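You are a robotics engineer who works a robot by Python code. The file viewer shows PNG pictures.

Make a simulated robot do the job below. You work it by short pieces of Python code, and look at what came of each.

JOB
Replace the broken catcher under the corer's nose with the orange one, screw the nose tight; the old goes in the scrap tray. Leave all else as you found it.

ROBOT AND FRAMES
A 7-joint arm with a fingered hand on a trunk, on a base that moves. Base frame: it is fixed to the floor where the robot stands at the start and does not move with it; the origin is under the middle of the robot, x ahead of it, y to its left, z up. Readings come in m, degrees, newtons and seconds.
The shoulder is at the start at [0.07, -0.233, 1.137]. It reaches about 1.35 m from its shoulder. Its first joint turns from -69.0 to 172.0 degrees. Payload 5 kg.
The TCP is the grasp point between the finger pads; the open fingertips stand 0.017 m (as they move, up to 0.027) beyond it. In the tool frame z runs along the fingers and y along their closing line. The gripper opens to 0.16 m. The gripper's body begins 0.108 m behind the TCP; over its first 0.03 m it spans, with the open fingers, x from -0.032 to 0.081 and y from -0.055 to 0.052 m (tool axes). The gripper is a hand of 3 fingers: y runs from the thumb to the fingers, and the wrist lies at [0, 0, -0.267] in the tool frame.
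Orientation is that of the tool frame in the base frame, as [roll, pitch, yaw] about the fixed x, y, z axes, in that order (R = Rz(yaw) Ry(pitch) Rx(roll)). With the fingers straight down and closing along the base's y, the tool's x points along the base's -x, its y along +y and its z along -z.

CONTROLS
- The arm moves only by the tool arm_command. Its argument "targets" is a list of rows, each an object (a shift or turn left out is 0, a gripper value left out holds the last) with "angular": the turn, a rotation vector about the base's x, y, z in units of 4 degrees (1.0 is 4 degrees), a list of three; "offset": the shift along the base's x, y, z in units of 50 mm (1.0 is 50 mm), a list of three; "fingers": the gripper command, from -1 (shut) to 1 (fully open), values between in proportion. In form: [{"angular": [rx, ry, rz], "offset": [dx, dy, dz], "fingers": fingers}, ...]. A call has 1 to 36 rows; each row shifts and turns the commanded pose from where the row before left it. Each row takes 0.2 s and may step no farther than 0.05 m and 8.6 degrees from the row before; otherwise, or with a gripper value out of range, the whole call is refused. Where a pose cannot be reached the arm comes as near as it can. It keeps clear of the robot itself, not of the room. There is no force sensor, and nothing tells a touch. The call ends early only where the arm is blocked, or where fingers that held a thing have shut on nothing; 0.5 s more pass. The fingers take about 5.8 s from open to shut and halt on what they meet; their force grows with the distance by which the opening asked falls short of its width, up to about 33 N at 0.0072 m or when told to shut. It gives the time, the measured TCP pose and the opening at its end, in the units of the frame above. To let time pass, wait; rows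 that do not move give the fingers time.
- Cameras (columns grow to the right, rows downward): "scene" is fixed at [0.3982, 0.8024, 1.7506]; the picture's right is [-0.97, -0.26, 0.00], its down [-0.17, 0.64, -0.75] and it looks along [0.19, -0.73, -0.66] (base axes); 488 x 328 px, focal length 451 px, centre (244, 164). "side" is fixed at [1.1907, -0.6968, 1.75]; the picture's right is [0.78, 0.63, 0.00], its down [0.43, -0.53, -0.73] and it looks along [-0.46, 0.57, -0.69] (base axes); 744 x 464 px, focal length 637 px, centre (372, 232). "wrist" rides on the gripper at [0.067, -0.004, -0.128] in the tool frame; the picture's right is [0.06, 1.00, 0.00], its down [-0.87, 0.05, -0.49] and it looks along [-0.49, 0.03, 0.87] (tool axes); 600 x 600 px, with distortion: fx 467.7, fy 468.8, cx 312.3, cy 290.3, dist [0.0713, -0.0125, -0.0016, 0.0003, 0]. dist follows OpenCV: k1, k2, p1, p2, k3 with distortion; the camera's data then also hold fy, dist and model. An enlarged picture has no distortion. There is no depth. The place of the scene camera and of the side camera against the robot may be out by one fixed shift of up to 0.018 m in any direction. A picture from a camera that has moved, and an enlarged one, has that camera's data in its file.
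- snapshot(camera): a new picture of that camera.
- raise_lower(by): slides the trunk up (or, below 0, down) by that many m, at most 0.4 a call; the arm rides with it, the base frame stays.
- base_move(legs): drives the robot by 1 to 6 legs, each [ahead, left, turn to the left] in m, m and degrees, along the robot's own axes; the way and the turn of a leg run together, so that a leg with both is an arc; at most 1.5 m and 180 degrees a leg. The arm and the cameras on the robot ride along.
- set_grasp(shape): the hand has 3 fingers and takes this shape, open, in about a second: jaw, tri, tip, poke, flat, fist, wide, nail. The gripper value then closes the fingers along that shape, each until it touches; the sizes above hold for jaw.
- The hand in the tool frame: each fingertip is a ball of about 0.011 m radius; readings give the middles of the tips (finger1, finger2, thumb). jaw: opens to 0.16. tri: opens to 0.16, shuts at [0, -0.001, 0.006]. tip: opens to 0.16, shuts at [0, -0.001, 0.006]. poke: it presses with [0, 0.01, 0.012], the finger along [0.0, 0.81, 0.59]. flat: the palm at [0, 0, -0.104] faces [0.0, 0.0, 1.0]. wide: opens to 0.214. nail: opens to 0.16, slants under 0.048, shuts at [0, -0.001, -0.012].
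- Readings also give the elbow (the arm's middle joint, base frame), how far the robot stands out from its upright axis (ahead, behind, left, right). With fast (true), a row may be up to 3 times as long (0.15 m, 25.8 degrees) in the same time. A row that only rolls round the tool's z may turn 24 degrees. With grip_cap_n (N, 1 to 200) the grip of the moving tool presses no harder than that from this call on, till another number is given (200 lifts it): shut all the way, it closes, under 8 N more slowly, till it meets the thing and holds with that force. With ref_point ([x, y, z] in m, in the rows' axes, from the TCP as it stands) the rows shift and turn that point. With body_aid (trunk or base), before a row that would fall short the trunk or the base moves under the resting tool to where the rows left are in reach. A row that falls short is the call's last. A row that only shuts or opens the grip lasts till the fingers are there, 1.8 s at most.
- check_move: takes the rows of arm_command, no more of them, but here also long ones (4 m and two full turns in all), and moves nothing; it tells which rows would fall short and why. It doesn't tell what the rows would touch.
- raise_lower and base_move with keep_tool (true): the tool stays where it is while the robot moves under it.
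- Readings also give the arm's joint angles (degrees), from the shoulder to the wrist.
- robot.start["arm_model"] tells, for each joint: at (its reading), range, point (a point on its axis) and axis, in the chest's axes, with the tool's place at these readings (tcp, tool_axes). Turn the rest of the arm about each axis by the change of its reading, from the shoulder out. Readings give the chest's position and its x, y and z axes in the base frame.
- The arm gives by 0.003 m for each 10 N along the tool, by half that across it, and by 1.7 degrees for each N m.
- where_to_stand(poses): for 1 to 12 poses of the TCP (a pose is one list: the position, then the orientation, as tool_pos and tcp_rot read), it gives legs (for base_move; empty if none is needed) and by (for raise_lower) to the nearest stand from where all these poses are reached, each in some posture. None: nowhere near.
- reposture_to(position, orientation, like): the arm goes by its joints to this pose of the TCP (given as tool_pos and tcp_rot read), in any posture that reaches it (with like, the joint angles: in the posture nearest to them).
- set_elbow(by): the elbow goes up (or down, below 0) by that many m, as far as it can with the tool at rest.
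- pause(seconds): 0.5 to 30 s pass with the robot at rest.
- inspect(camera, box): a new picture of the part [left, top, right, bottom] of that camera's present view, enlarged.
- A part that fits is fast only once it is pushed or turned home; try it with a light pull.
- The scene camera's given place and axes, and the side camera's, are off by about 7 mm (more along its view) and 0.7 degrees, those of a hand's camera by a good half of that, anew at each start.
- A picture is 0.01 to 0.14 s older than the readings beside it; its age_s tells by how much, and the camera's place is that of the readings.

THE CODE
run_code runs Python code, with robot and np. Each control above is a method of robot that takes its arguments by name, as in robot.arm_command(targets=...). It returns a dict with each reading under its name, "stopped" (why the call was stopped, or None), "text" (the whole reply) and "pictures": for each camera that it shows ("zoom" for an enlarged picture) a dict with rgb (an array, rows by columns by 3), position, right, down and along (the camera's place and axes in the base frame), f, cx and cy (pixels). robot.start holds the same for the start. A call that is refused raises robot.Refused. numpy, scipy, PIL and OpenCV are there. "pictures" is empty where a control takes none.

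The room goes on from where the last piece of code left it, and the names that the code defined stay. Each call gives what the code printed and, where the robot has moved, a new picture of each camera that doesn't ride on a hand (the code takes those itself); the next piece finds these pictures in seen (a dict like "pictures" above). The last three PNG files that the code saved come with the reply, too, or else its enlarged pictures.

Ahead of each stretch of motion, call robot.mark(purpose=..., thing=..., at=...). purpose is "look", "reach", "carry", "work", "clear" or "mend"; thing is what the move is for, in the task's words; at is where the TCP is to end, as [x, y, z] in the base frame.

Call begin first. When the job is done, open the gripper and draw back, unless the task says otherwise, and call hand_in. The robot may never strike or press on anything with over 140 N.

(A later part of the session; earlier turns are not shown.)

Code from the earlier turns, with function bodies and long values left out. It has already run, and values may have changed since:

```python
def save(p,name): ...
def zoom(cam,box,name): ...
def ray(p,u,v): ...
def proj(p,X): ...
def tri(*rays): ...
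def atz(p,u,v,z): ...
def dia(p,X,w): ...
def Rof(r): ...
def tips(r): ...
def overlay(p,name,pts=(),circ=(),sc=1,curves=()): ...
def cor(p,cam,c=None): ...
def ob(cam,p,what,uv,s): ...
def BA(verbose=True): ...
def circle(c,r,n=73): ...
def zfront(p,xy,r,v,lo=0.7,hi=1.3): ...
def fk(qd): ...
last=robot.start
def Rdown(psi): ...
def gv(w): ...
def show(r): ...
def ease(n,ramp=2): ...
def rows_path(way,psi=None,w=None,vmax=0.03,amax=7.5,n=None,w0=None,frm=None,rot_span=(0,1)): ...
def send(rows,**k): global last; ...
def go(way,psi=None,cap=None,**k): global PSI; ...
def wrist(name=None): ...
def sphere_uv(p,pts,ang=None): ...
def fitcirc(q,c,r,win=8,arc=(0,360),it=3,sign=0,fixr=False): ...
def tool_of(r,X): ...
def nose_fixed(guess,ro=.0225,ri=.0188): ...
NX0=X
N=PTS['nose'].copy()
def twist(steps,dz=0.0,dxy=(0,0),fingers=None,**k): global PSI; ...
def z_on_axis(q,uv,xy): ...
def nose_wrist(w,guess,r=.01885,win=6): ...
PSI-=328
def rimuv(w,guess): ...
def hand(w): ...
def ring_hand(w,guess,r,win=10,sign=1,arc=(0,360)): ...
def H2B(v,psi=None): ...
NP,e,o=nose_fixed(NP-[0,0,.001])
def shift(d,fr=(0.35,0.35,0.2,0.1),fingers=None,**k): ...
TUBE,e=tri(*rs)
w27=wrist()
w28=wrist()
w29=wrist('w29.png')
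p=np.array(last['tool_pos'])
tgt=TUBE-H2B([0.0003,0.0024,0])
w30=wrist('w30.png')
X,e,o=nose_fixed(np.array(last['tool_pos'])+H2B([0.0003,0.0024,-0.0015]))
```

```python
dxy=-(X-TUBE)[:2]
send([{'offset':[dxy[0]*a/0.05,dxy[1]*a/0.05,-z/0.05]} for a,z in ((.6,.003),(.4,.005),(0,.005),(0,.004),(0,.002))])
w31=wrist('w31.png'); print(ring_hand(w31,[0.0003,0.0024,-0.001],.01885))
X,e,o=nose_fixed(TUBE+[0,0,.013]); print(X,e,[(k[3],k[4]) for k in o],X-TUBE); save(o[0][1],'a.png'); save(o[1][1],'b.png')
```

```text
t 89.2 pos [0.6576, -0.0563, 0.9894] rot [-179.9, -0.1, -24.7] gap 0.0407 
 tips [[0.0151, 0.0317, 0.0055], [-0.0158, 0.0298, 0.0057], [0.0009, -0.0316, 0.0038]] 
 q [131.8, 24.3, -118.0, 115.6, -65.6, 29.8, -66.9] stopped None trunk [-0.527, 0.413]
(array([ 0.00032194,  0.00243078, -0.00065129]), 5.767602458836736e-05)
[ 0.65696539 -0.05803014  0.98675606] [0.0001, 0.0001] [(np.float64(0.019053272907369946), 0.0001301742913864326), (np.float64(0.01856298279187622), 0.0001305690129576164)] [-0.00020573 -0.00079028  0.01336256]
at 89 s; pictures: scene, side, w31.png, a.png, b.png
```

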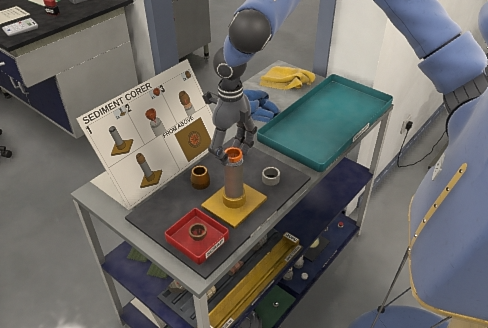

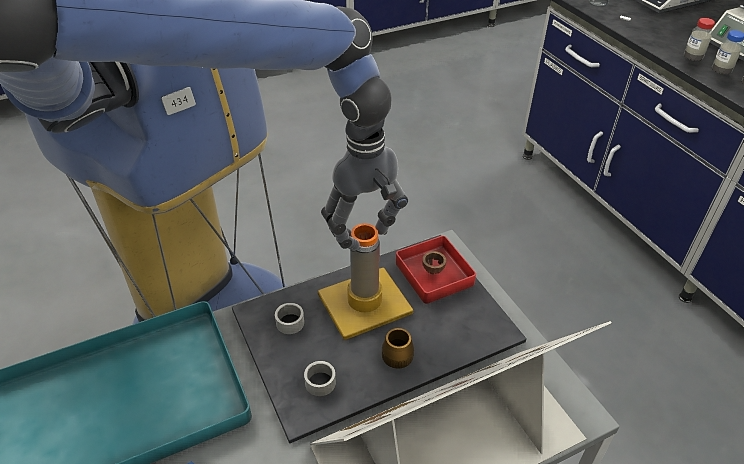

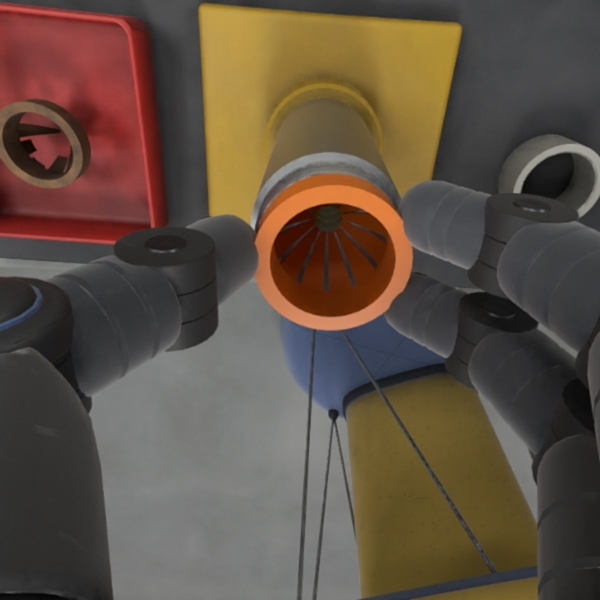

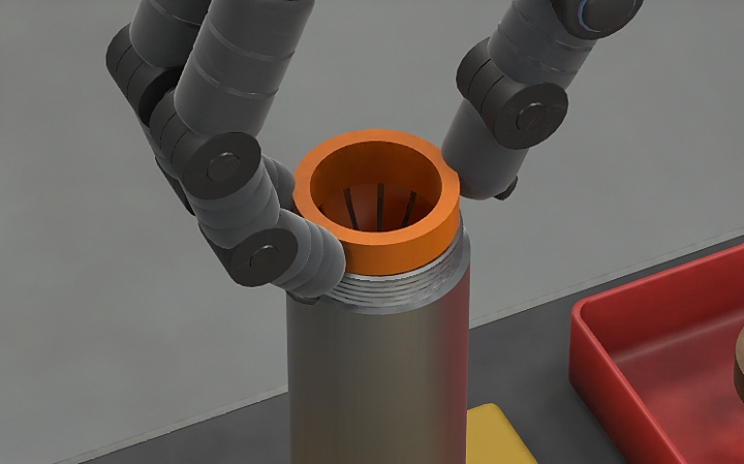

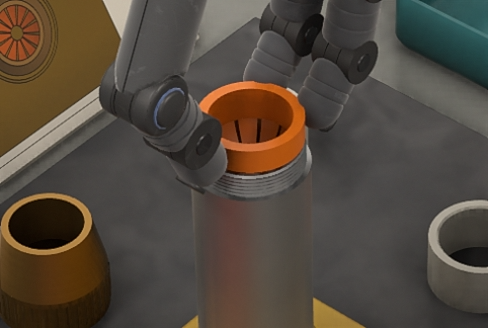

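```python
send([{'offset':[0,0.0005/0.05,-0.0018/0.05]},{'offset':[0,0,0]},{'fingers':gv(0.056)}])
X,e,o=nose_fixed(TUBE+[0,0,.012]); print(X,e,[(k[3],k[4]) for k in o],X-TUBE)
NP,e,o=nose_fixed(NP); print('nose',NP,e)
if abs((X-TUBE)[2]-0.012)<0.0007 and last['finger_gap']>0.05:
    robot.mark(purpose='reach',thing="corer's nose",at=[float(NP[0]),float(NP[1]),0.812])
    p=np.array(last['tool_pos']); tgt=NP-H2B([0.0008,0.0012,0])
    go([[p[0],p[1],1.028],[tgt[0],tgt[1],1.028],[tgt[0],tgt[1],0.85]],w=0.072,vmax=0.032)
    w32=wrist(); g=H2B(NP-np.array(last['tool_pos']),-PSI); print(g)
    Xh,e=ring_hand(w32,g,.01885); print(Xh,e)
    overlay(hand(w32),'w32.png',[Xh],curves=[circle(Xh,.01885),circle(Xh,.0225)],sc=1.5)
    X,e,o=nose_fixed(TUBE+[0,0,.012]); print(X,e,[(k[3],k[4]) for k in o],X-TUBE)
save(o[0][1],'a.png'); save(o[1][1],'b.png')
```

```text
t 90.7 pos [0.6571, -0.0558, 0.986] rot [-179.9, -0.1, -24.7] gap 0.0554 
 tips [[0.0143, 0.038, 0.0061], [-0.0144, 0.0374, 0.0058], [-0.0003, -0.0398, 0.0045]] 
 q [131.6, 24.3, -118.0, 115.8, -65.5, 29.5, -66.7] stopped None trunk [-0.527, 0.413]
[ 0.65649027 -0.05764398  0.9853359 ] [0.0001, 0.0001] [(np.float64(0.018910065023213678), 4.089875873329249e-06), (np.float64(0.018739700138587046), 5.4921299729327605e-06)] [-0.00068086 -0.00040411  0.01194241]
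nose [ 0.78203691 -0.1136816   0.84359248] [0.0001, 0.0001]
t 93.8 pos [0.7845, -0.1129, 0.8493] rot [179.8, 0.1, -25.2] gap 0.0708 
 tips [[0.015, 0.0466, 0.0057], [-0.0151, 0.0461, 0.0062], [0.0001, -0.047, 0.005]] 
 q [120.3, 23.2, -127.3, 101.2, -61.2, 22.4, -80.2] stopped None trunk [-0.527, 0.413]
[ 0.001902    0.00174932 -0.00570752]
[ 0.00267179  0.00307063 -0.00538881] 5.716968877168306e-05
[ 0.65649702 -0.05764264  0.9853347 ] [0.0002, 0.0002] [(np.float64(0.018907016278174118), 7.22875451487047e-06), (np.float64(0.0187363299445454), 1.002161222797733e-05)] [-0.00067411 -0.00040278  0.0119412 ]
at 94 s; pictures: scene, side, w32.png, a.png, b.png
```

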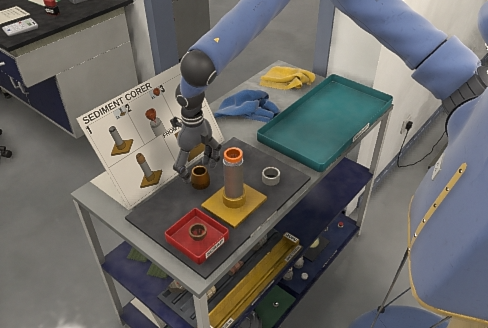

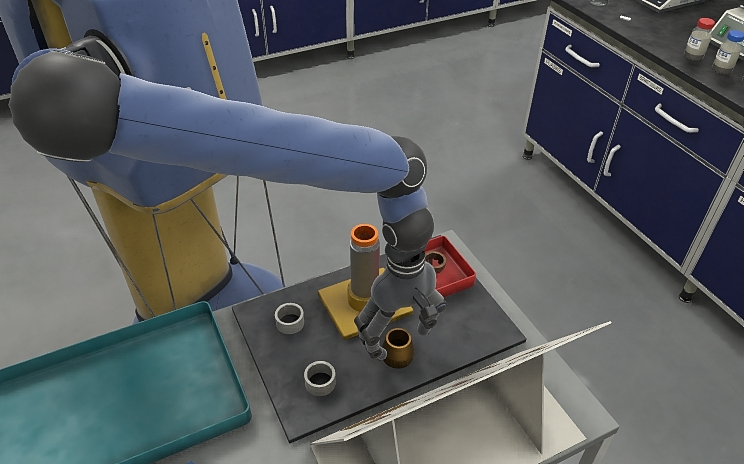

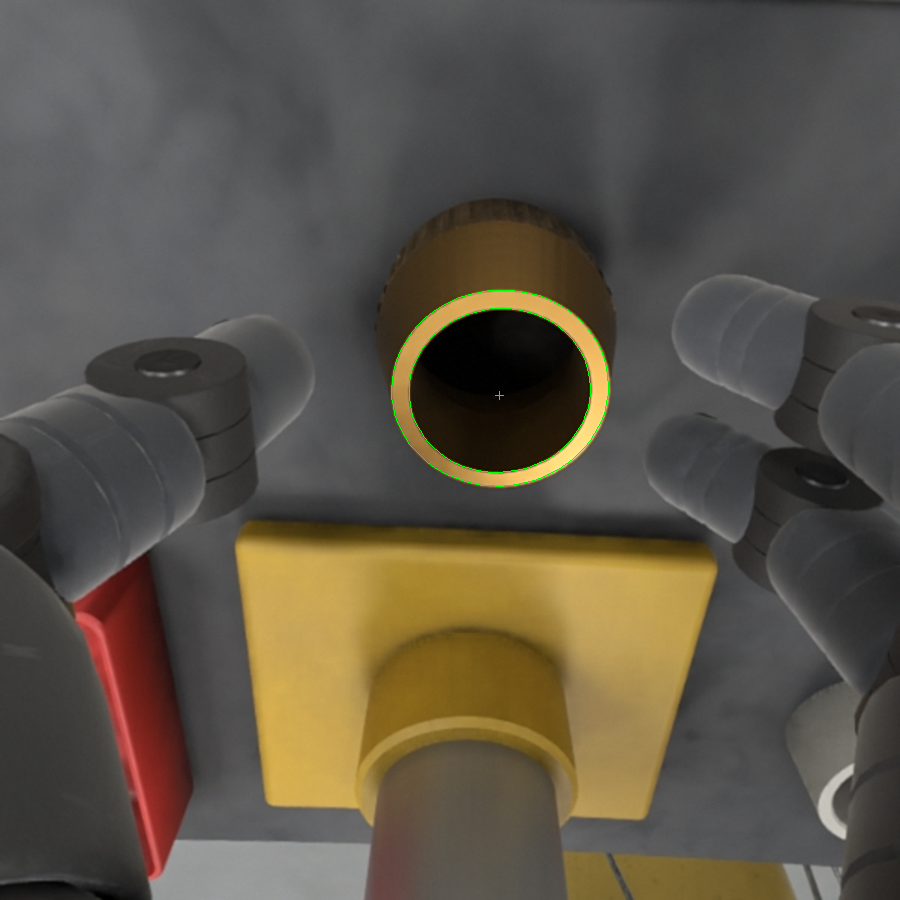

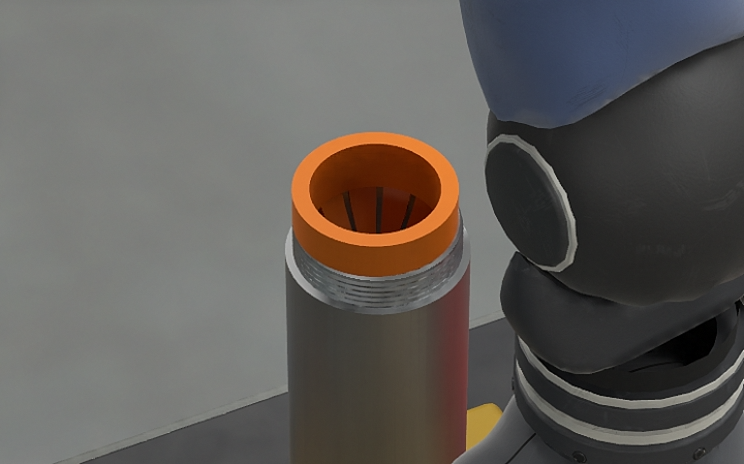

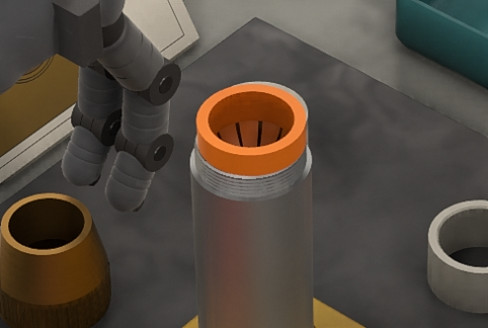

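```python
shift(H2B([0.0018,0.0016,-0.0378]),fr=(0.25,0.3,0.25,0.14,0.06))
w33=wrist('w33.png'); Xh,e=ring_hand(w33,[0.001,0.0014,0.0325],.01885); print(Xh,e)
```

```text
t 95.1 pos [0.7821, -0.1124, 0.8116] rot [179.8, 0.1, -25.1] gap 0.0708 
 tips [[0.015, 0.0466, 0.0057], [-0.0151, 0.0461, 0.0062], [0.0001, -0.047, 0.005]] 
 q [116.0, 24.2, -125.2, 101.3, -62.5, 18.4, -80.6] stopped None trunk [-0.527, 0.413]
[-4.65582522e-05  1.03317154e-03  3.23814183e-02] 4.687756776660702e-05
at 95 s; pictures: scene, side, w33.png
```

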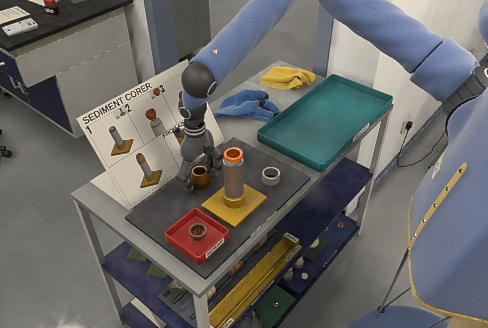

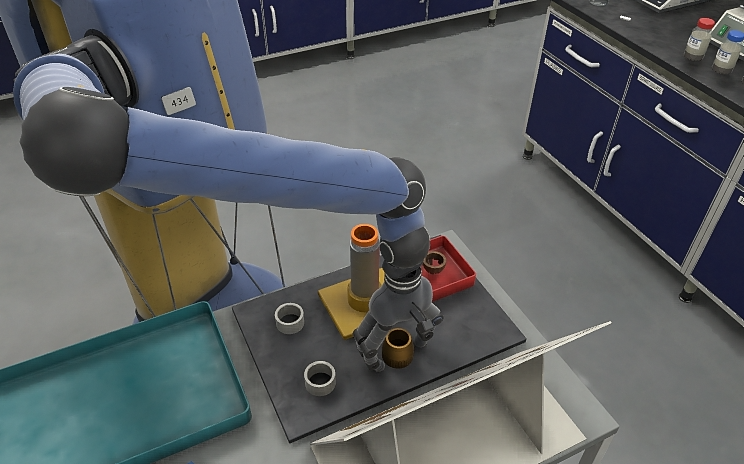

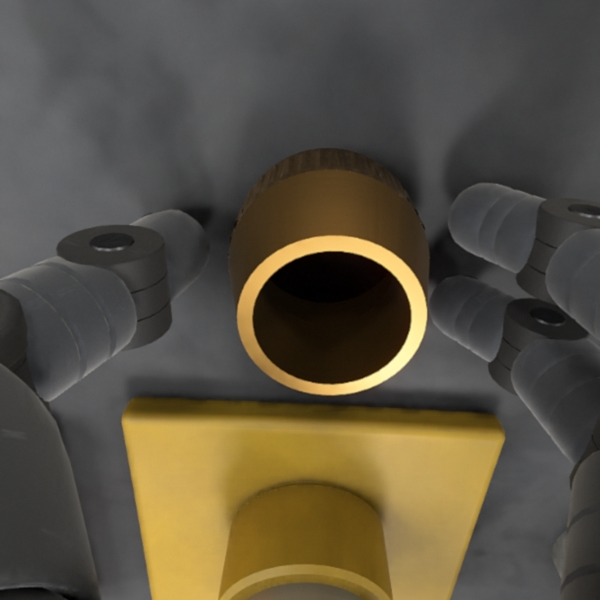

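```python
send([{'fingers':-1},{'fingers':-1}],grip_cap_n=16)
w34=wrist(); Xh,e=ring_hand(w34,[0.0005,0.0014,0.0325],.01885); print(Xh,e)
robot.mark(purpose='carry',thing="corer's nose",at=[float(TUBE[0]),float(TUBE[1]),0.990])
p=np.array(last['tool_pos']); tgt=TUBE-H2B([Xh[0],Xh[1],0],256)
rows=rows_path([[p[0],p[1],1.035],[tgt[0],tgt[1],1.035],[tgt[0],tgt[1],1.014]],psi=256,n=20,rot_span=(0.2,0.95))
ck=robot.check_move(targets=rows)['text']; print(ck,max(np.linalg.norm(r_['angular'])*4 for r_ in rows))
if ck.startswith('every') and last['finger_gap']>0.044:
    send(rows); PSI=256
    w35=wrist('w35.png'); Xh,e=ring_hand(w35,Xh,.01885); print(Xh,e)
    X,e,o=nose_fixed(np.array(last['tool_pos'])+H2B(Xh)-[0,0,.0015]); print(X,e,[(k[3],k[4]) for k in o],X-N)
    g1=zoom('side',[315,195,420,261],'a.png'); g2=zoom('scene',[193,125,273,179],'b.png')
```

```text
t 96.9 pos [0.7822, -0.1122, 0.8115] rot [179.8, 0.0, -25.2] gap 0.0485 
 tips [[0.0155, 0.0344, 0.0059], [-0.015, 0.0345, 0.0059], [-0.0001, -0.0368, 0.0051]] 
 q [116.0, 24.2, -125.2, 101.3, -62.5, 18.4, -80.6] stopped None trunk [-0.527, 0.413]
[3.55859698e-05 1.44192036e-03 3.24521075e-02] 5.8583558742181935e-06
every row is in reach
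fingertips at the last pose, as now bent (base frame): [[0.692, -0.053, 1.009], [0.683, -0.082, 1.009], [0.618, -0.05, 1.01]] 7.4963108995931655
t 101.4 pos [0.6545, -0.0566, 1.016] rot [-179.9, 0.0, 76.0] gap 0.0485 
 tips [[0.0155, 0.0344, 0.0059], [-0.015, 0.0345, 0.0059], [-0.0002, -0.0352, 0.0046]] 
 q [139.0, 21.8, -124.7, 115.7, -58.4, 34.6, -166.3] stopped None trunk [-0.527, 0.413]
[0.00019378 0.00168784 0.03237755] 5.063804567195275e-05
[ 0.65590992 -0.05645602  1.04573303] [0.0001, 0.0001] [(np.float64(0.01910492194840818), 8.723321201942712e-05), (np.float64(0.018558958674290953), 0.00011673860295124787)] [-0.001309    0.00086282  0.0327872 ]
at 101 s; pictures: scene, side, w35.png, a.png, b.png
```

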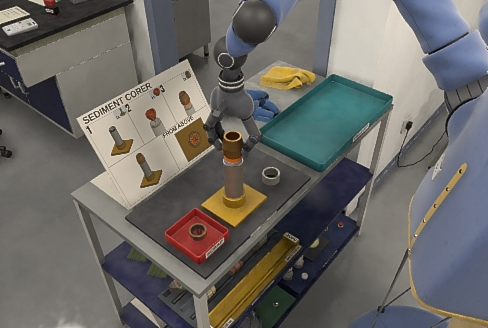

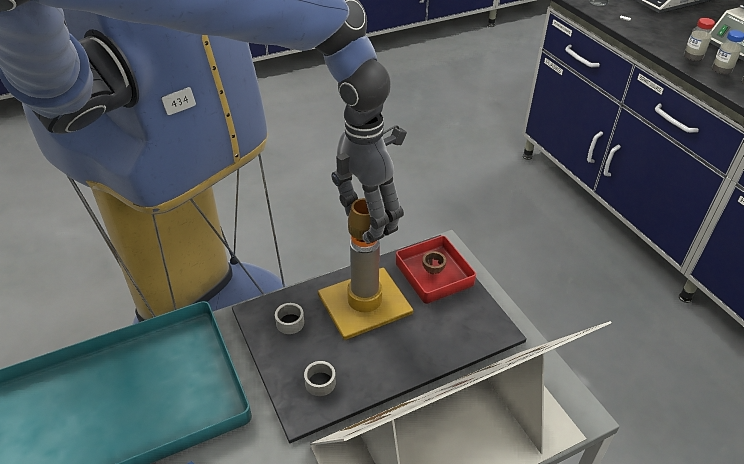

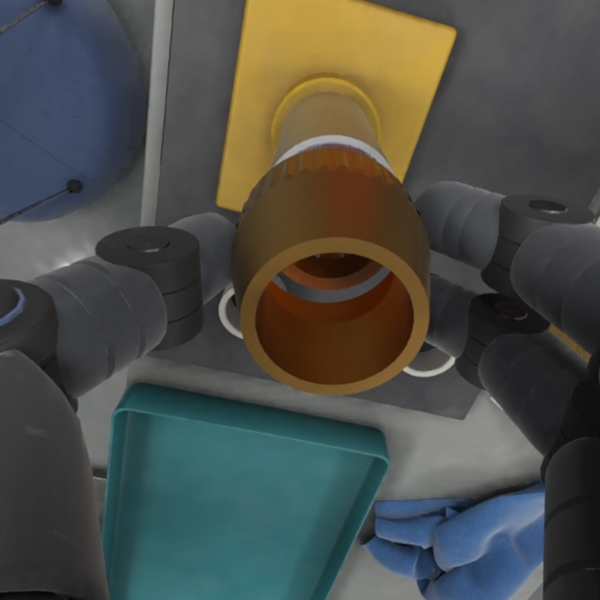

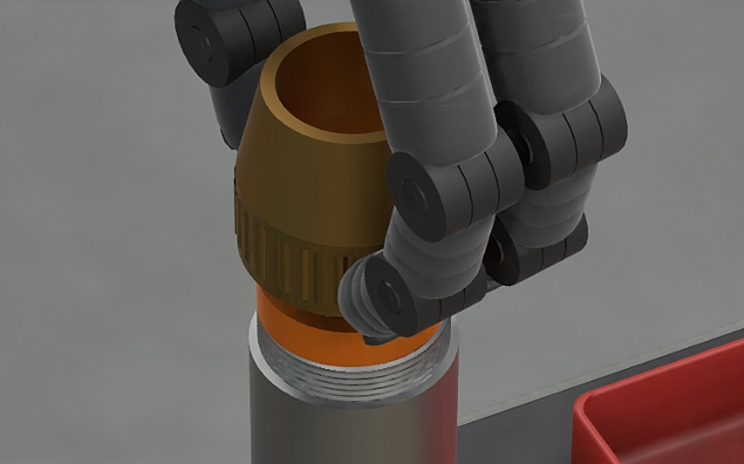

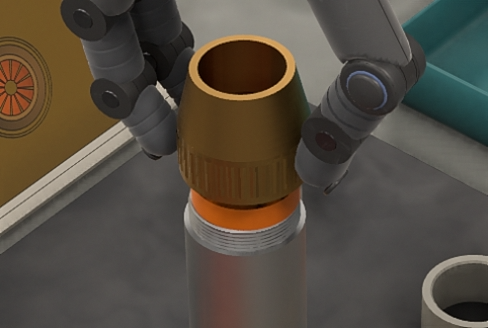

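```python
dxy=-(X-TUBE)[:2]
send([{'offset':[dxy[0]*a/0.05,dxy[1]*a/0.05,-z/0.05]} for a,z in ((.6,.002),(.3,.004),(0,.005),(0,.005),(0,.003))])
w36=wrist('w36.png'); Xh,e=ring_hand(w36,Xh,.01885); print(Xh,e)
X,e,o=nose_fixed(np.array([N[0],N[1],1.027])); print(X,e,[(k[3],k[4]) for k in o],X-NX0)
for k,nm in zip(o,('a.png','b.png')):
    overlay(cor(k[1],k[0]),nm,curves=[circle(X,.0225),circle(X-[0,0,.0516],.0287)],sc=1 if k[0]=='side' else 2)
```

```text
t 102.7 pos [0.6553, -0.0606, 0.9958] rot [-179.8, 0.1, 75.9] gap 0.0485 
 tips [[0.0155, 0.0344, 0.0059], [-0.015, 0.0345, 0.0059], [-0.0002, -0.0352, 0.0046]] 
 q [137.5, 21.9, -125.2, 116.2, -58.0, 32.7, -166.1] stopped None trunk [-0.527, 0.413]
[0.00026057 0.00169659 0.03230543] 5.5242057406271194e-05
[ 0.6575217  -0.05951389  1.02672664] [0.0001, 0.0001] [(np.float64(0.0191667476546748), 8.929244239617821e-05), (np.float64(0.018573038520962523), 0.00013678159473845888)] [ 0.00036489 -0.00221631  0.01367408]
at 103 s; pictures: scene, side, w36.png, a.png, b.png
```

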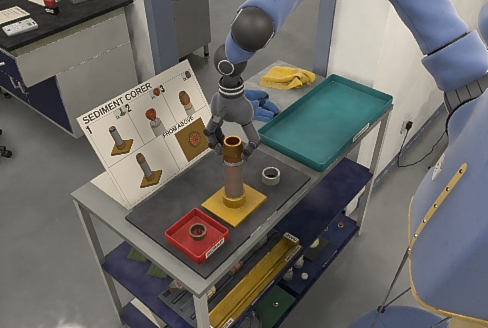

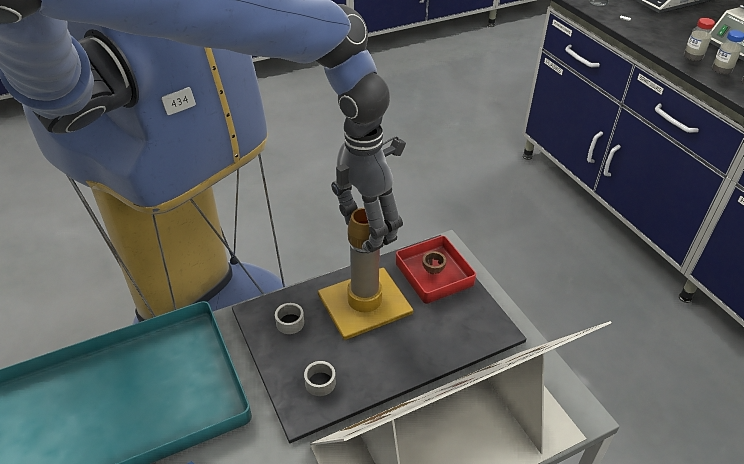

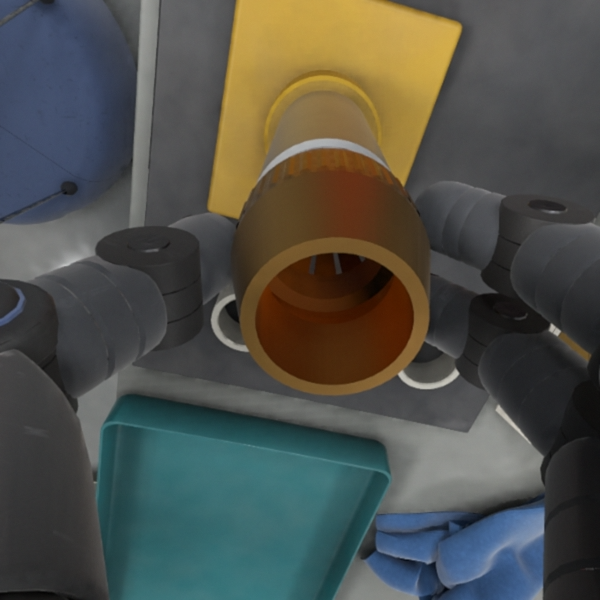

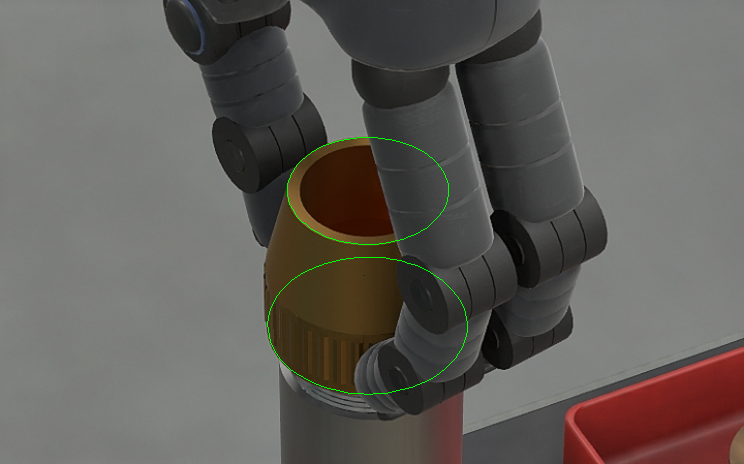

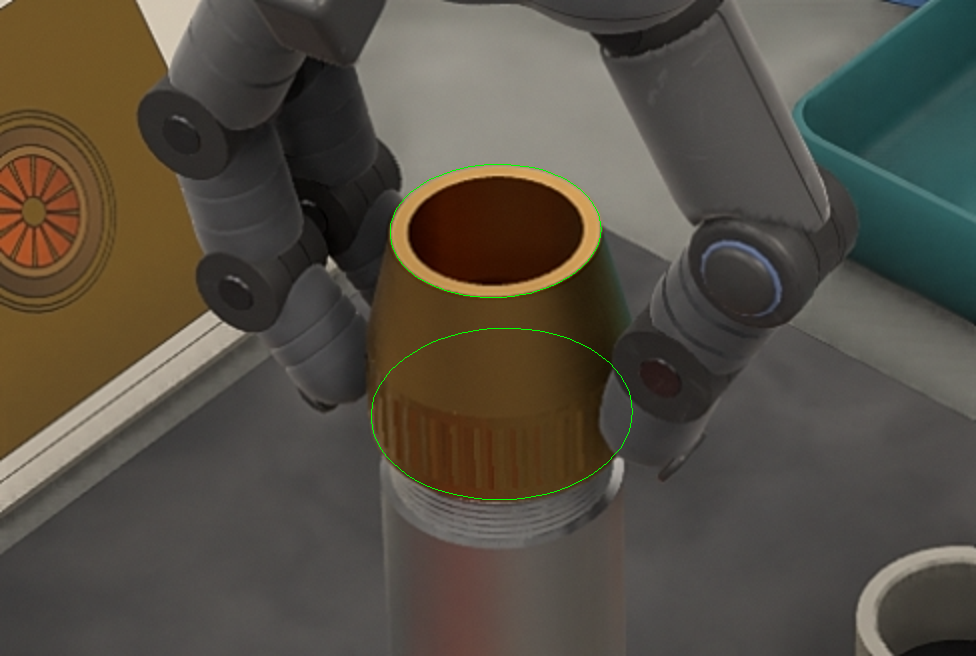

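```python
send([{'offset':[-0.0003/0.05,0.0017/0.05,-0.0008/0.05]},{'offset':[0,0.0002/0.05,-0.0012/0.05]}])
X,e,o=nose_fixed(np.array([N[0],N[1],1.025])); print(X,e,X-NX0)
if np.linalg.norm((X-NX0)[:2])<0.0012:
    dxy=-(X-NX0)[:2]*0.6; dz=1.0197-X[2]
    send([{'offset':[dxy[0]*a/0.05,dxy[1]*a/0.05,dz*b/0.05]} for a,b in ((1,.35),(0,.35),(0,.3))])
    X,e,o=nose_fixed(np.array([N[0],N[1],1.0215])); print(X,e,X-NX0)
w37=wrist('w37.png'); Xh,e=ring_hand(w37,Xh,.01885); print(Xh,e)
save(o[0][1],'a.png'); save(o[1][1],'b.png')
```

```text
t 103.4 pos [0.6545, -0.0591, 0.9941] rot [-179.9, 0.0, 75.9] gap 0.0485 
 tips [[0.0155, 0.0344, 0.0059], [-0.015, 0.0345, 0.0059], [-0.0002, -0.0352, 0.0046]] 
 q [137.6, 21.7, -125.4, 116.3, -57.5, 32.7, -165.8] stopped None trunk [-0.527, 0.413]
[ 0.65672844 -0.05812194  1.02548909] [0.0, 0.0] [-0.00042838 -0.00082435  0.01243653]
t 104.3 pos [0.6552, -0.0577, 0.9901] rot [180.0, 0.0, 75.9] gap 0.0484 
 tips [[0.0155, 0.0344, 0.0059], [-0.015, 0.0345, 0.0059], [-0.0002, -0.0352, 0.0046]] 
 q [137.3, 21.7, -125.4, 116.5, -57.4, 32.0, -165.6] stopped None trunk [-0.527, 0.413]
[ 0.65706092 -0.05735573  1.02122054] [0.0002, 0.0002] [-9.59016306e-05 -5.81417017e-05  8.16797554e-03]
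[-0.00019912  0.00173468  0.03277824] 3.5910028109310127e-06
at 104 s; pictures: scene, side, w37.png, a.png, b.png
```

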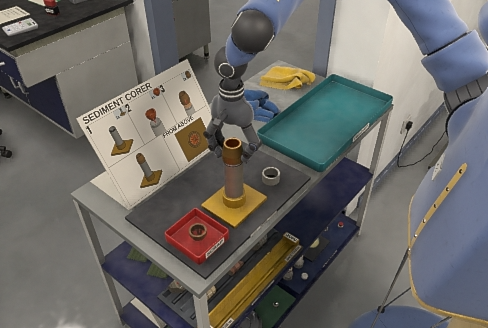

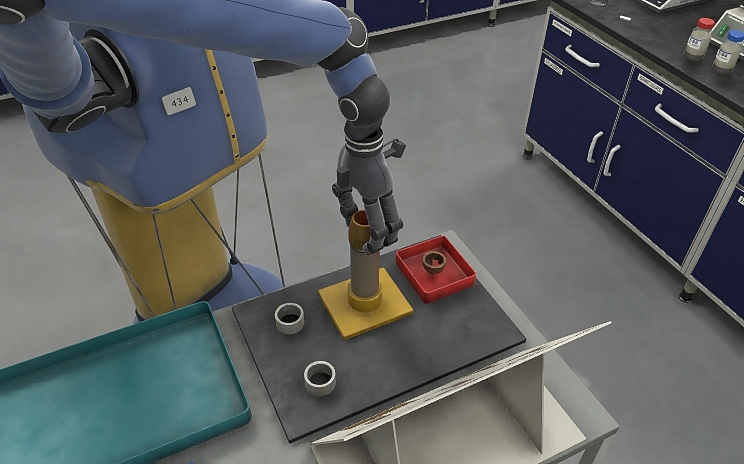

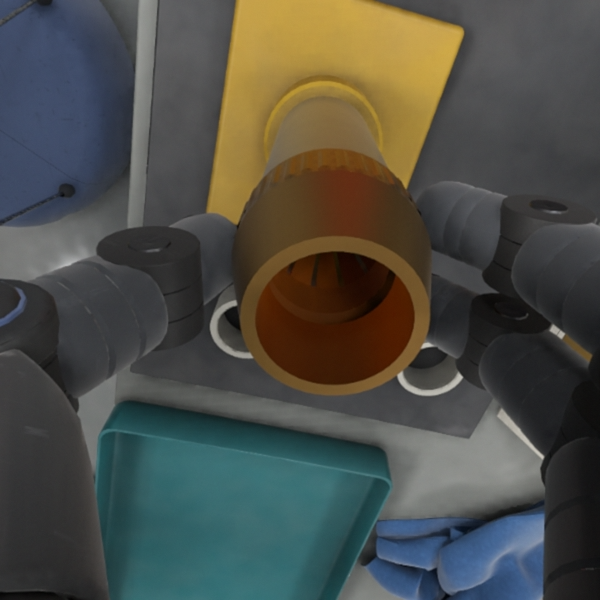

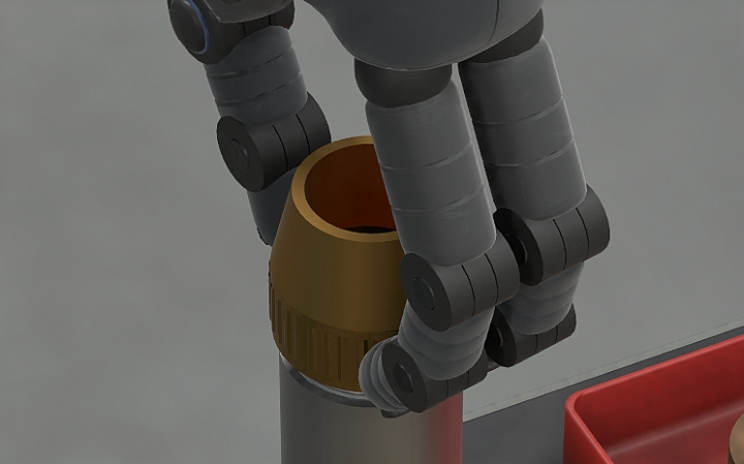

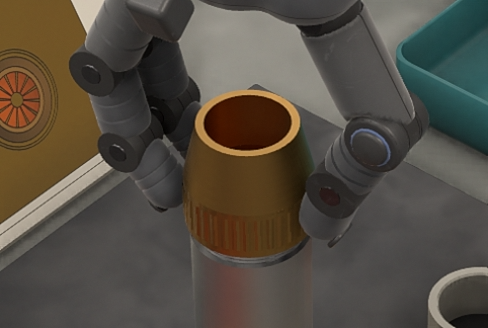

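```python
robot.mark(purpose='work',thing="corer's nose",at=[float(N[0]),float(N[1]),0.988])
def screw(steps,dz,ref=None,**k):
    if ref is not None: k['ref_point']=H2B([ref[0],ref[1],0]).tolist()
    return twist([-s for s in steps],dz=dz,**k)
try:
    screw([4,8]+[12]*10+[8,4],-0.0012,ref=(0,0.0017))
except robot.Refused as ex:
    print('refused',ex); screw([4]+[8]*17+[4],-0.0012,ref=(0,0.0017))
X,e,o=nose_fixed(np.array([N[0],N[1],1.0205])); print(X,e,X-NX0)
w38=wrist('w38.png'); Xh,e=ring_hand(w38,Xh,.01885); print(Xh,e)
save(o[0][1],'a.png'); save(o[1][1],'b.png')
```

```text
t 107.6 pos [0.6581, -0.056, 0.9889] rot [-179.9, -0.2, -68.1] gap 0.0493 
 tips [[0.0155, 0.0344, 0.0059], [-0.015, 0.0345, 0.0059], [-0.0002, -0.0352, 0.0046]] 
 q [128.8, 25.5, -113.9, 115.3, -70.0, 28.4, -24.4] stopped None trunk [-0.527, 0.413]
psi 111.89999999999998 wanted 112.0
[ 0.65710992 -0.05739146  1.02044943] [0.0001, 0.0001] [-4.68983383e-05 -9.38771450e-05  7.39686251e-03]
[0.00019054 0.00145907 0.03302381] 2.3222026961528322e-05
at 108 s; pictures: scene, side, w38.png, a.png, b.png
```

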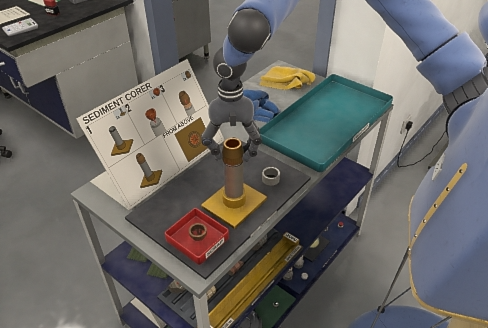

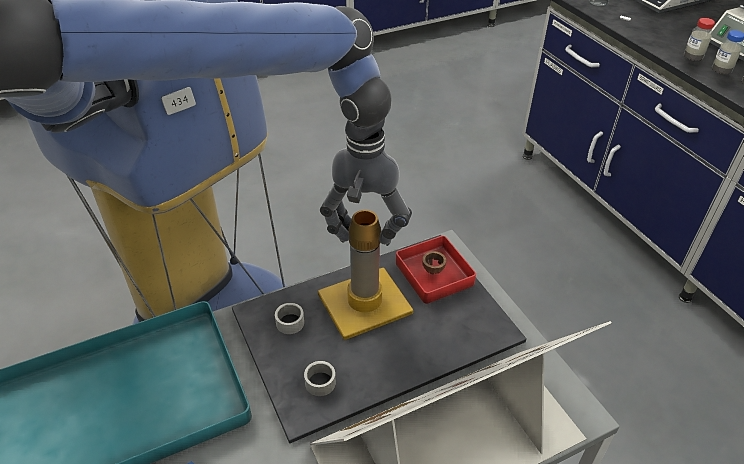

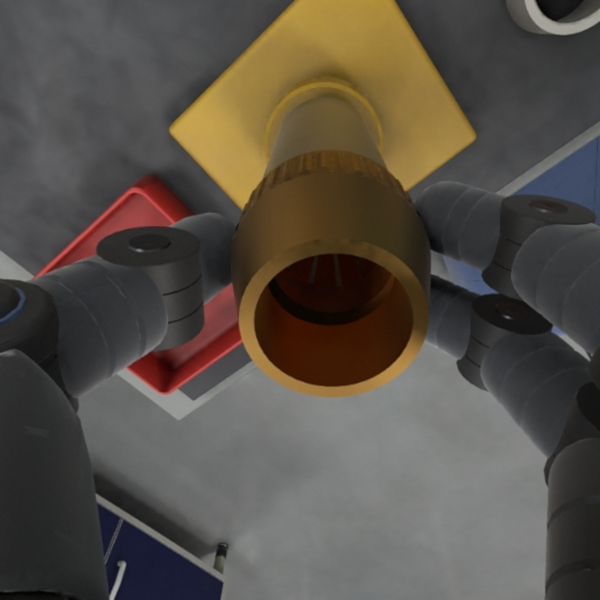

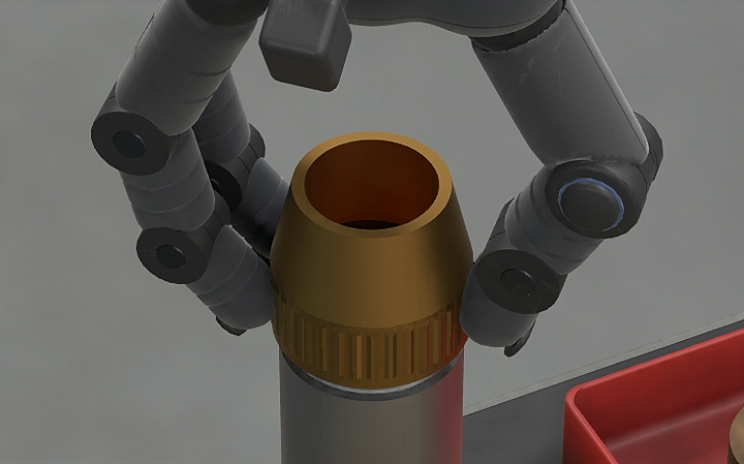

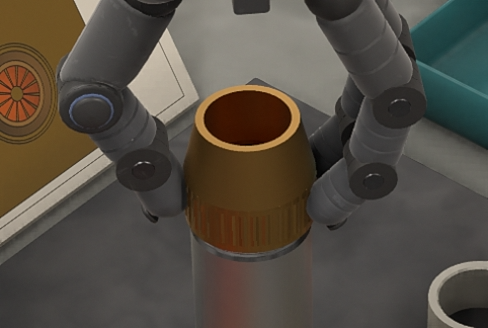

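```python
screw([8,14]+[20]*7+[12,6],-0.0008,ref=(0,0.0015))
X,e,o=nose_fixed(np.array([N[0],N[1],1.0195])); print(X,e,X-NX0)
def rewind(steps,dz=0.0,dxy=(0,0)):
    global PSI
    tot=float(sum(steps))
    rows=[{'fingers':gv(0.069)}]+[{'angular':[0,0,s/4],'offset':[dxy[0]*s/tot/0.05,dxy[1]*s/tot/0.05,dz*s/tot/0.05]} for s in steps]
    send(rows); want=PSI+tot; PSI=want+((last['tcp_rot'][2]-180-want+180)%360-180)
if abs(X[2]-1.01945)<0.0003:
    robot.mark(purpose='reach',thing="corer's nose",at=[float(N[0]),float(N[1]),0.986])
    rewind([10,16]+[23]*12+[16,10],dz=0,dxy=H2B([0,0.0015,0])[:2])
    w39=wrist('w39.png'); Xh,e=ring_hand(w39,[0.0005,0.0005,0.0345],.01885); print(PSI,Xh,e)
```

```text
t 110.1 pos [0.6556, -0.0595, 0.9871] rot [-180.0, -0.2, 112.0] gap 0.0496 
 tips [[0.0155, 0.0344, 0.0059], [-0.0146, 0.0351, 0.0057], [-0.0002, -0.0352, 0.0046]] 
 q [127.1, 26.4, -111.5, 115.4, -72.2, 27.8, 155.1] stopped None trunk [-0.527, 0.413]
psi -68.0 wanted -68.10000000000002
[ 0.65709315 -0.05737839  1.019457  ] [0.0001, 0.0001] [-6.36711636e-05 -8.08046130e-05  6.40443231e-03]
t 115.2 pos [0.6563, -0.0581, 0.9866] rot [180.0, -0.4, 80.1] gap 0.0687 
 tips [[0.0149, 0.0433, 0.0054], [-0.015, 0.0453, 0.0056], [-0.0004, -0.0459, 0.0051]] 
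 q [143.2, 17.3, -134.8, 117.1, -45.7, 34.1, -167.0] stopped None trunk [-0.527, 0.413]
260.1 [-0.00054817  0.00070266  0.033727  ] 1.8310252182934805e-06
at 115 s; pictures: scene, side, w39.png
```

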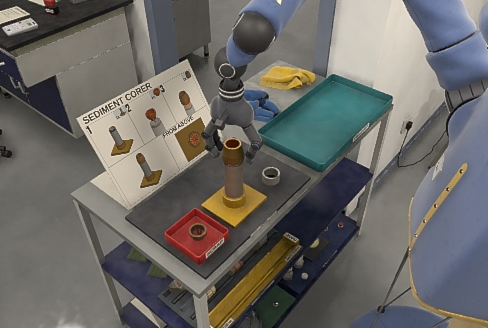

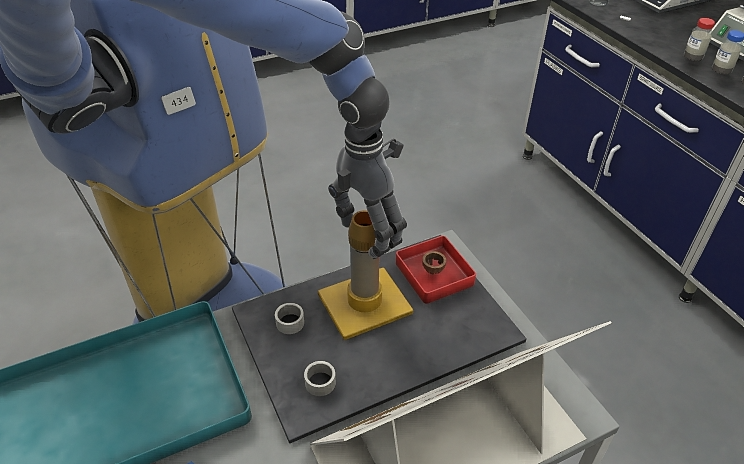

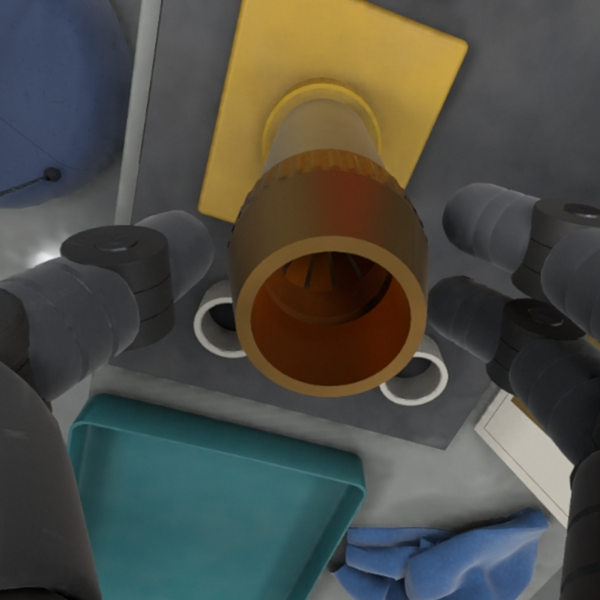

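```python
zn=X[2]
def regrip(Xh,cap):
    d=H2B([(Xh[0]-0.0006)*0.6,(Xh[1]-0.0005)*0.6,np.clip(Xh[2]-0.0345,-0.001,0.001)*0.6])
    send([{'offset':(d/0.05).tolist(),'fingers':gv(0.064)},{'fingers':-1}],grip_cap_n=cap)
for k in range(2):
    if np.hypot(Xh[0],Xh[1])>0.0035: print('off centre'); break
    robot.mark(purpose='work',thing="corer's nose",at=[float(N[0]),float(N[1]),float(zn-0.0353)])
    regrip(Xh,22)
    screw([8,15]+[22]*13+[13,6],-0.0018)
    X,e,o=nose_fixed(np.array([N[0],N[1],zn-0.0018])); print('NOSE',X,e,X-NX0)
    ok=abs(zn-X[2]-0.00182)<0.0002 and last['stopped'] is None; zn=X[2]
    if not ok: break
    robot.mark(purpose='reach',thing="corer's nose",at=[float(N[0]),float(N[1]),float(zn-0.0335)])
    rewind([10,16]+[23]*12+[16,10])
    w40=wrist('w40.png'); Xh,e=ring_hand(w40,[0.0005,0.0005,0.0345],.01885); print('HAND',PSI,Xh,e)
save(o[0][1],'a.png'); save(o[1][1],'b.png')
```

```text
t 117.1 pos [0.6561, -0.0584, 0.9863] rot [180.0, -0.4, 80.1] gap 0.0487 
 tips [[0.0154, 0.0326, 0.006], [-0.0147, 0.0336, 0.0056], [0.0006, -0.0381, 0.0055]] 
 q [143.1, 17.3, -134.9, 117.1, -45.7, 34.0, -166.9] stopped None trunk [-0.527, 0.413]
t 121.1 pos [0.6575, -0.0587, 0.9834] rot [179.9, -0.1, 111.6] gap 0.0481 
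 tips [[0.0154, 0.0326, 0.006], [-0.0147, 0.0336, 0.0056], [0.0007, -0.0365, 0.0049]] 
 q [127.1, 26.2, -112.1, 115.5, -71.6, 27.4, 155.6] stopped None trunk [-0.527, 0.413]
psi -68.4 wanted -67.89999999999998
NOSE [ 0.65706978 -0.05736747  1.01762712] [0.0001, 0.0001] [-8.70372958e-05 -6.98802314e-05  4.57455180e-03]
t 126.0 pos [0.6554, -0.0571, 0.9842] rot [-179.9, -0.1, 80.0] gap 0.0693 
 tips [[0.0143, 0.0457, 0.0072], [-0.0145, 0.0448, 0.0066], [0.0008, -0.0455, 0.0053]] 
 q [143.4, 16.7, -135.4, 117.1, -44.9, 34.3, -166.6] stopped None trunk [-0.527, 0.413]
HAND 260.0 [0.0011506  0.00104157 0.03399375] 2.2980175942211023e-05
t 128.1 pos [0.6578, -0.0575, 0.9842] rot [-179.8, -0.1, 79.9] gap 0.0499 
 tips [[0.0154, 0.0326, 0.0064], [-0.0153, 0.0329, 0.006], [-0.0006, -0.0398, 0.0042]] 
 q [143.4, 16.8, -135.5, 116.9, -45.0, 34.4, -166.6] stopped None trunk [-0.527, 0.413]
t 131.9 pos [0.658, -0.0575, 0.9833] rot [179.9, -0.4, 111.9] gap 0.0494 
 tips [[0.0154, 0.0326, 0.0064], [-0.0153, 0.0329, 0.006], [0.0003, -0.038, 0.0035]] 
 q [127.2, 26.2, -112.5, 115.4, -71.0, 27.5, 155.4] stopped None trunk [-0.527, 0.413]
psi -68.1 wanted -68.0
NOSE [ 0.65709277 -0.0573785   1.01581211] [0.0001, 0.0001] [-6.40438124e-05 -8.09199637e-05  2.75954073e-03]
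t 137.0 pos [0.6576, -0.0572, 0.9835] rot [-179.8, -0.3, 80.1] gap 0.0686 
 tips [[0.0154, 0.0452, 0.0065], [-0.0147, 0.0452, 0.0062], [0.0, -0.0471, 0.0047]] 
 q [143.7, 16.4, -136.3, 117.1, -43.8, 34.2, -166.5] stopped None trunk [-0.527, 0.413]
HAND 260.1 [ 0.00037698 -0.00023353  0.03453773] 4.2612396187401494e-05
at 137 s; pictures: scene, side, w40.png, a.png, b.png
```

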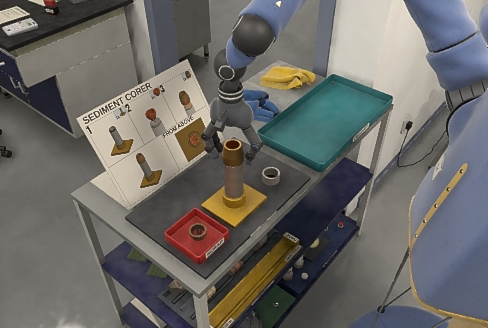

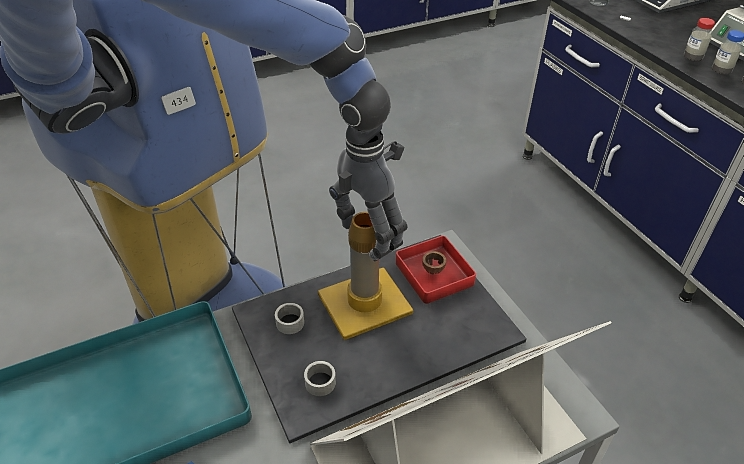

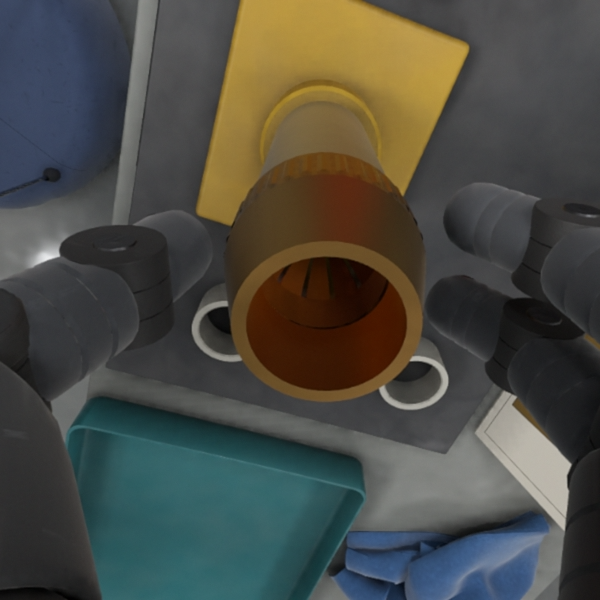

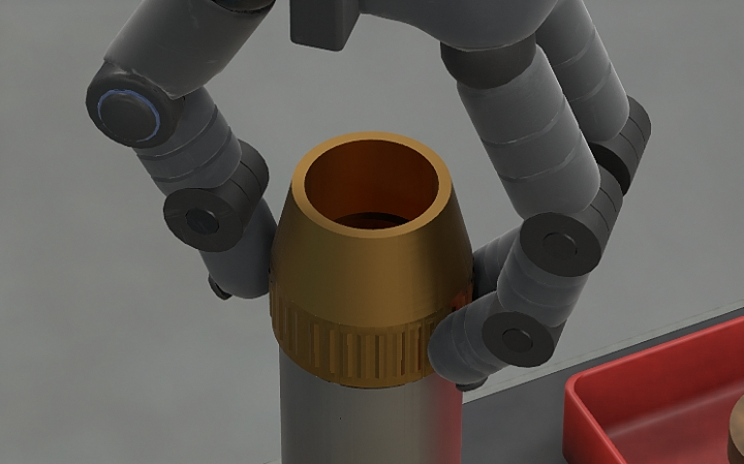

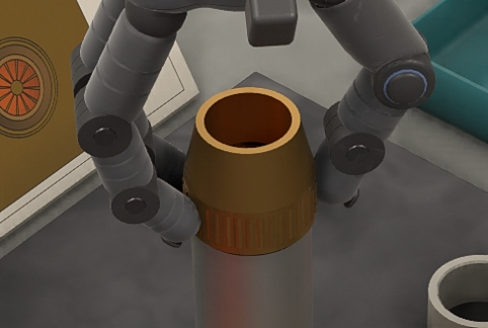

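```python
robot.mark(purpose='work',thing="corer's nose",at=[float(N[0]),float(N[1]),float(zn-0.0353)])
regrip(Xh,22)
screw([8,15]+[22]*13+[13,6],-0.0018)
X,e,o=nose_fixed(np.array([N[0],N[1],zn-0.0018])); print('NOSE',X,e,X-NX0)
ok=abs(zn-X[2]-0.00182)<0.0002 and last['stopped'] is None; zn=X[2]
if ok:
    robot.mark(purpose='reach',thing="corer's nose",at=[float(N[0]),float(N[1]),float(zn-0.0335)])
    rewind([10,16]+[23]*7+[16,10])
    w41=wrist('w41.png'); Xh,e=ring_hand(w41,[0.0005,0.0005,0.0345],.01885); print('HAND',PSI,Xh,e)
save(o[0][1],'a.png'); save(o[1][1],'b.png')
```

```text
t 138.8 pos [0.6577, -0.0571, 0.9832] rot [-179.9, -0.4, 80.0] gap 0.0494 
 tips [[0.0151, 0.032, 0.0057], [-0.0156, 0.0315, 0.0054], [-0.0001, -0.0383, 0.0046]] 
 q [143.7, 16.3, -136.3, 117.1, -43.8, 34.2, -166.3] stopped None trunk [-0.527, 0.413]
t 142.8 pos [0.6572, -0.0578, 0.9807] rot [179.9, 0.0, 112.3] gap 0.0493 
 tips [[0.0151, 0.032, 0.0057], [-0.0154, 0.0327, 0.0065], [-0.0001, -0.0383, 0.0046]] 
 q [127.4, 25.9, -112.9, 115.5, -70.8, 27.5, 155.3] stopped None trunk [-0.527, 0.413]
psi -67.69999999999999 wanted -67.89999999999998
NOSE [ 0.65707756 -0.05736891  1.01399628] [0.0001, 0.0001] [-7.92529308e-05 -7.13228371e-05  9.43712398e-04]
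t 146.6 pos [0.6564, -0.0573, 0.981] rot [-180.0, 0.1, -34.5] gap 0.0685 
 tips [[0.0149, 0.0451, 0.0067], [-0.015, 0.044, 0.0065], [-0.0002, -0.0456, 0.0046]] 
 q [138.0, 20.7, -127.6, 116.5, -54.7, 32.0, -54.6] stopped None trunk [-0.527, 0.413]
HAND 145.5 [0.00070546 0.00065543 0.03279425] 4.650693067781257e-05
at 147 s; pictures: scene, side, w41.png, a.png, b.png
```

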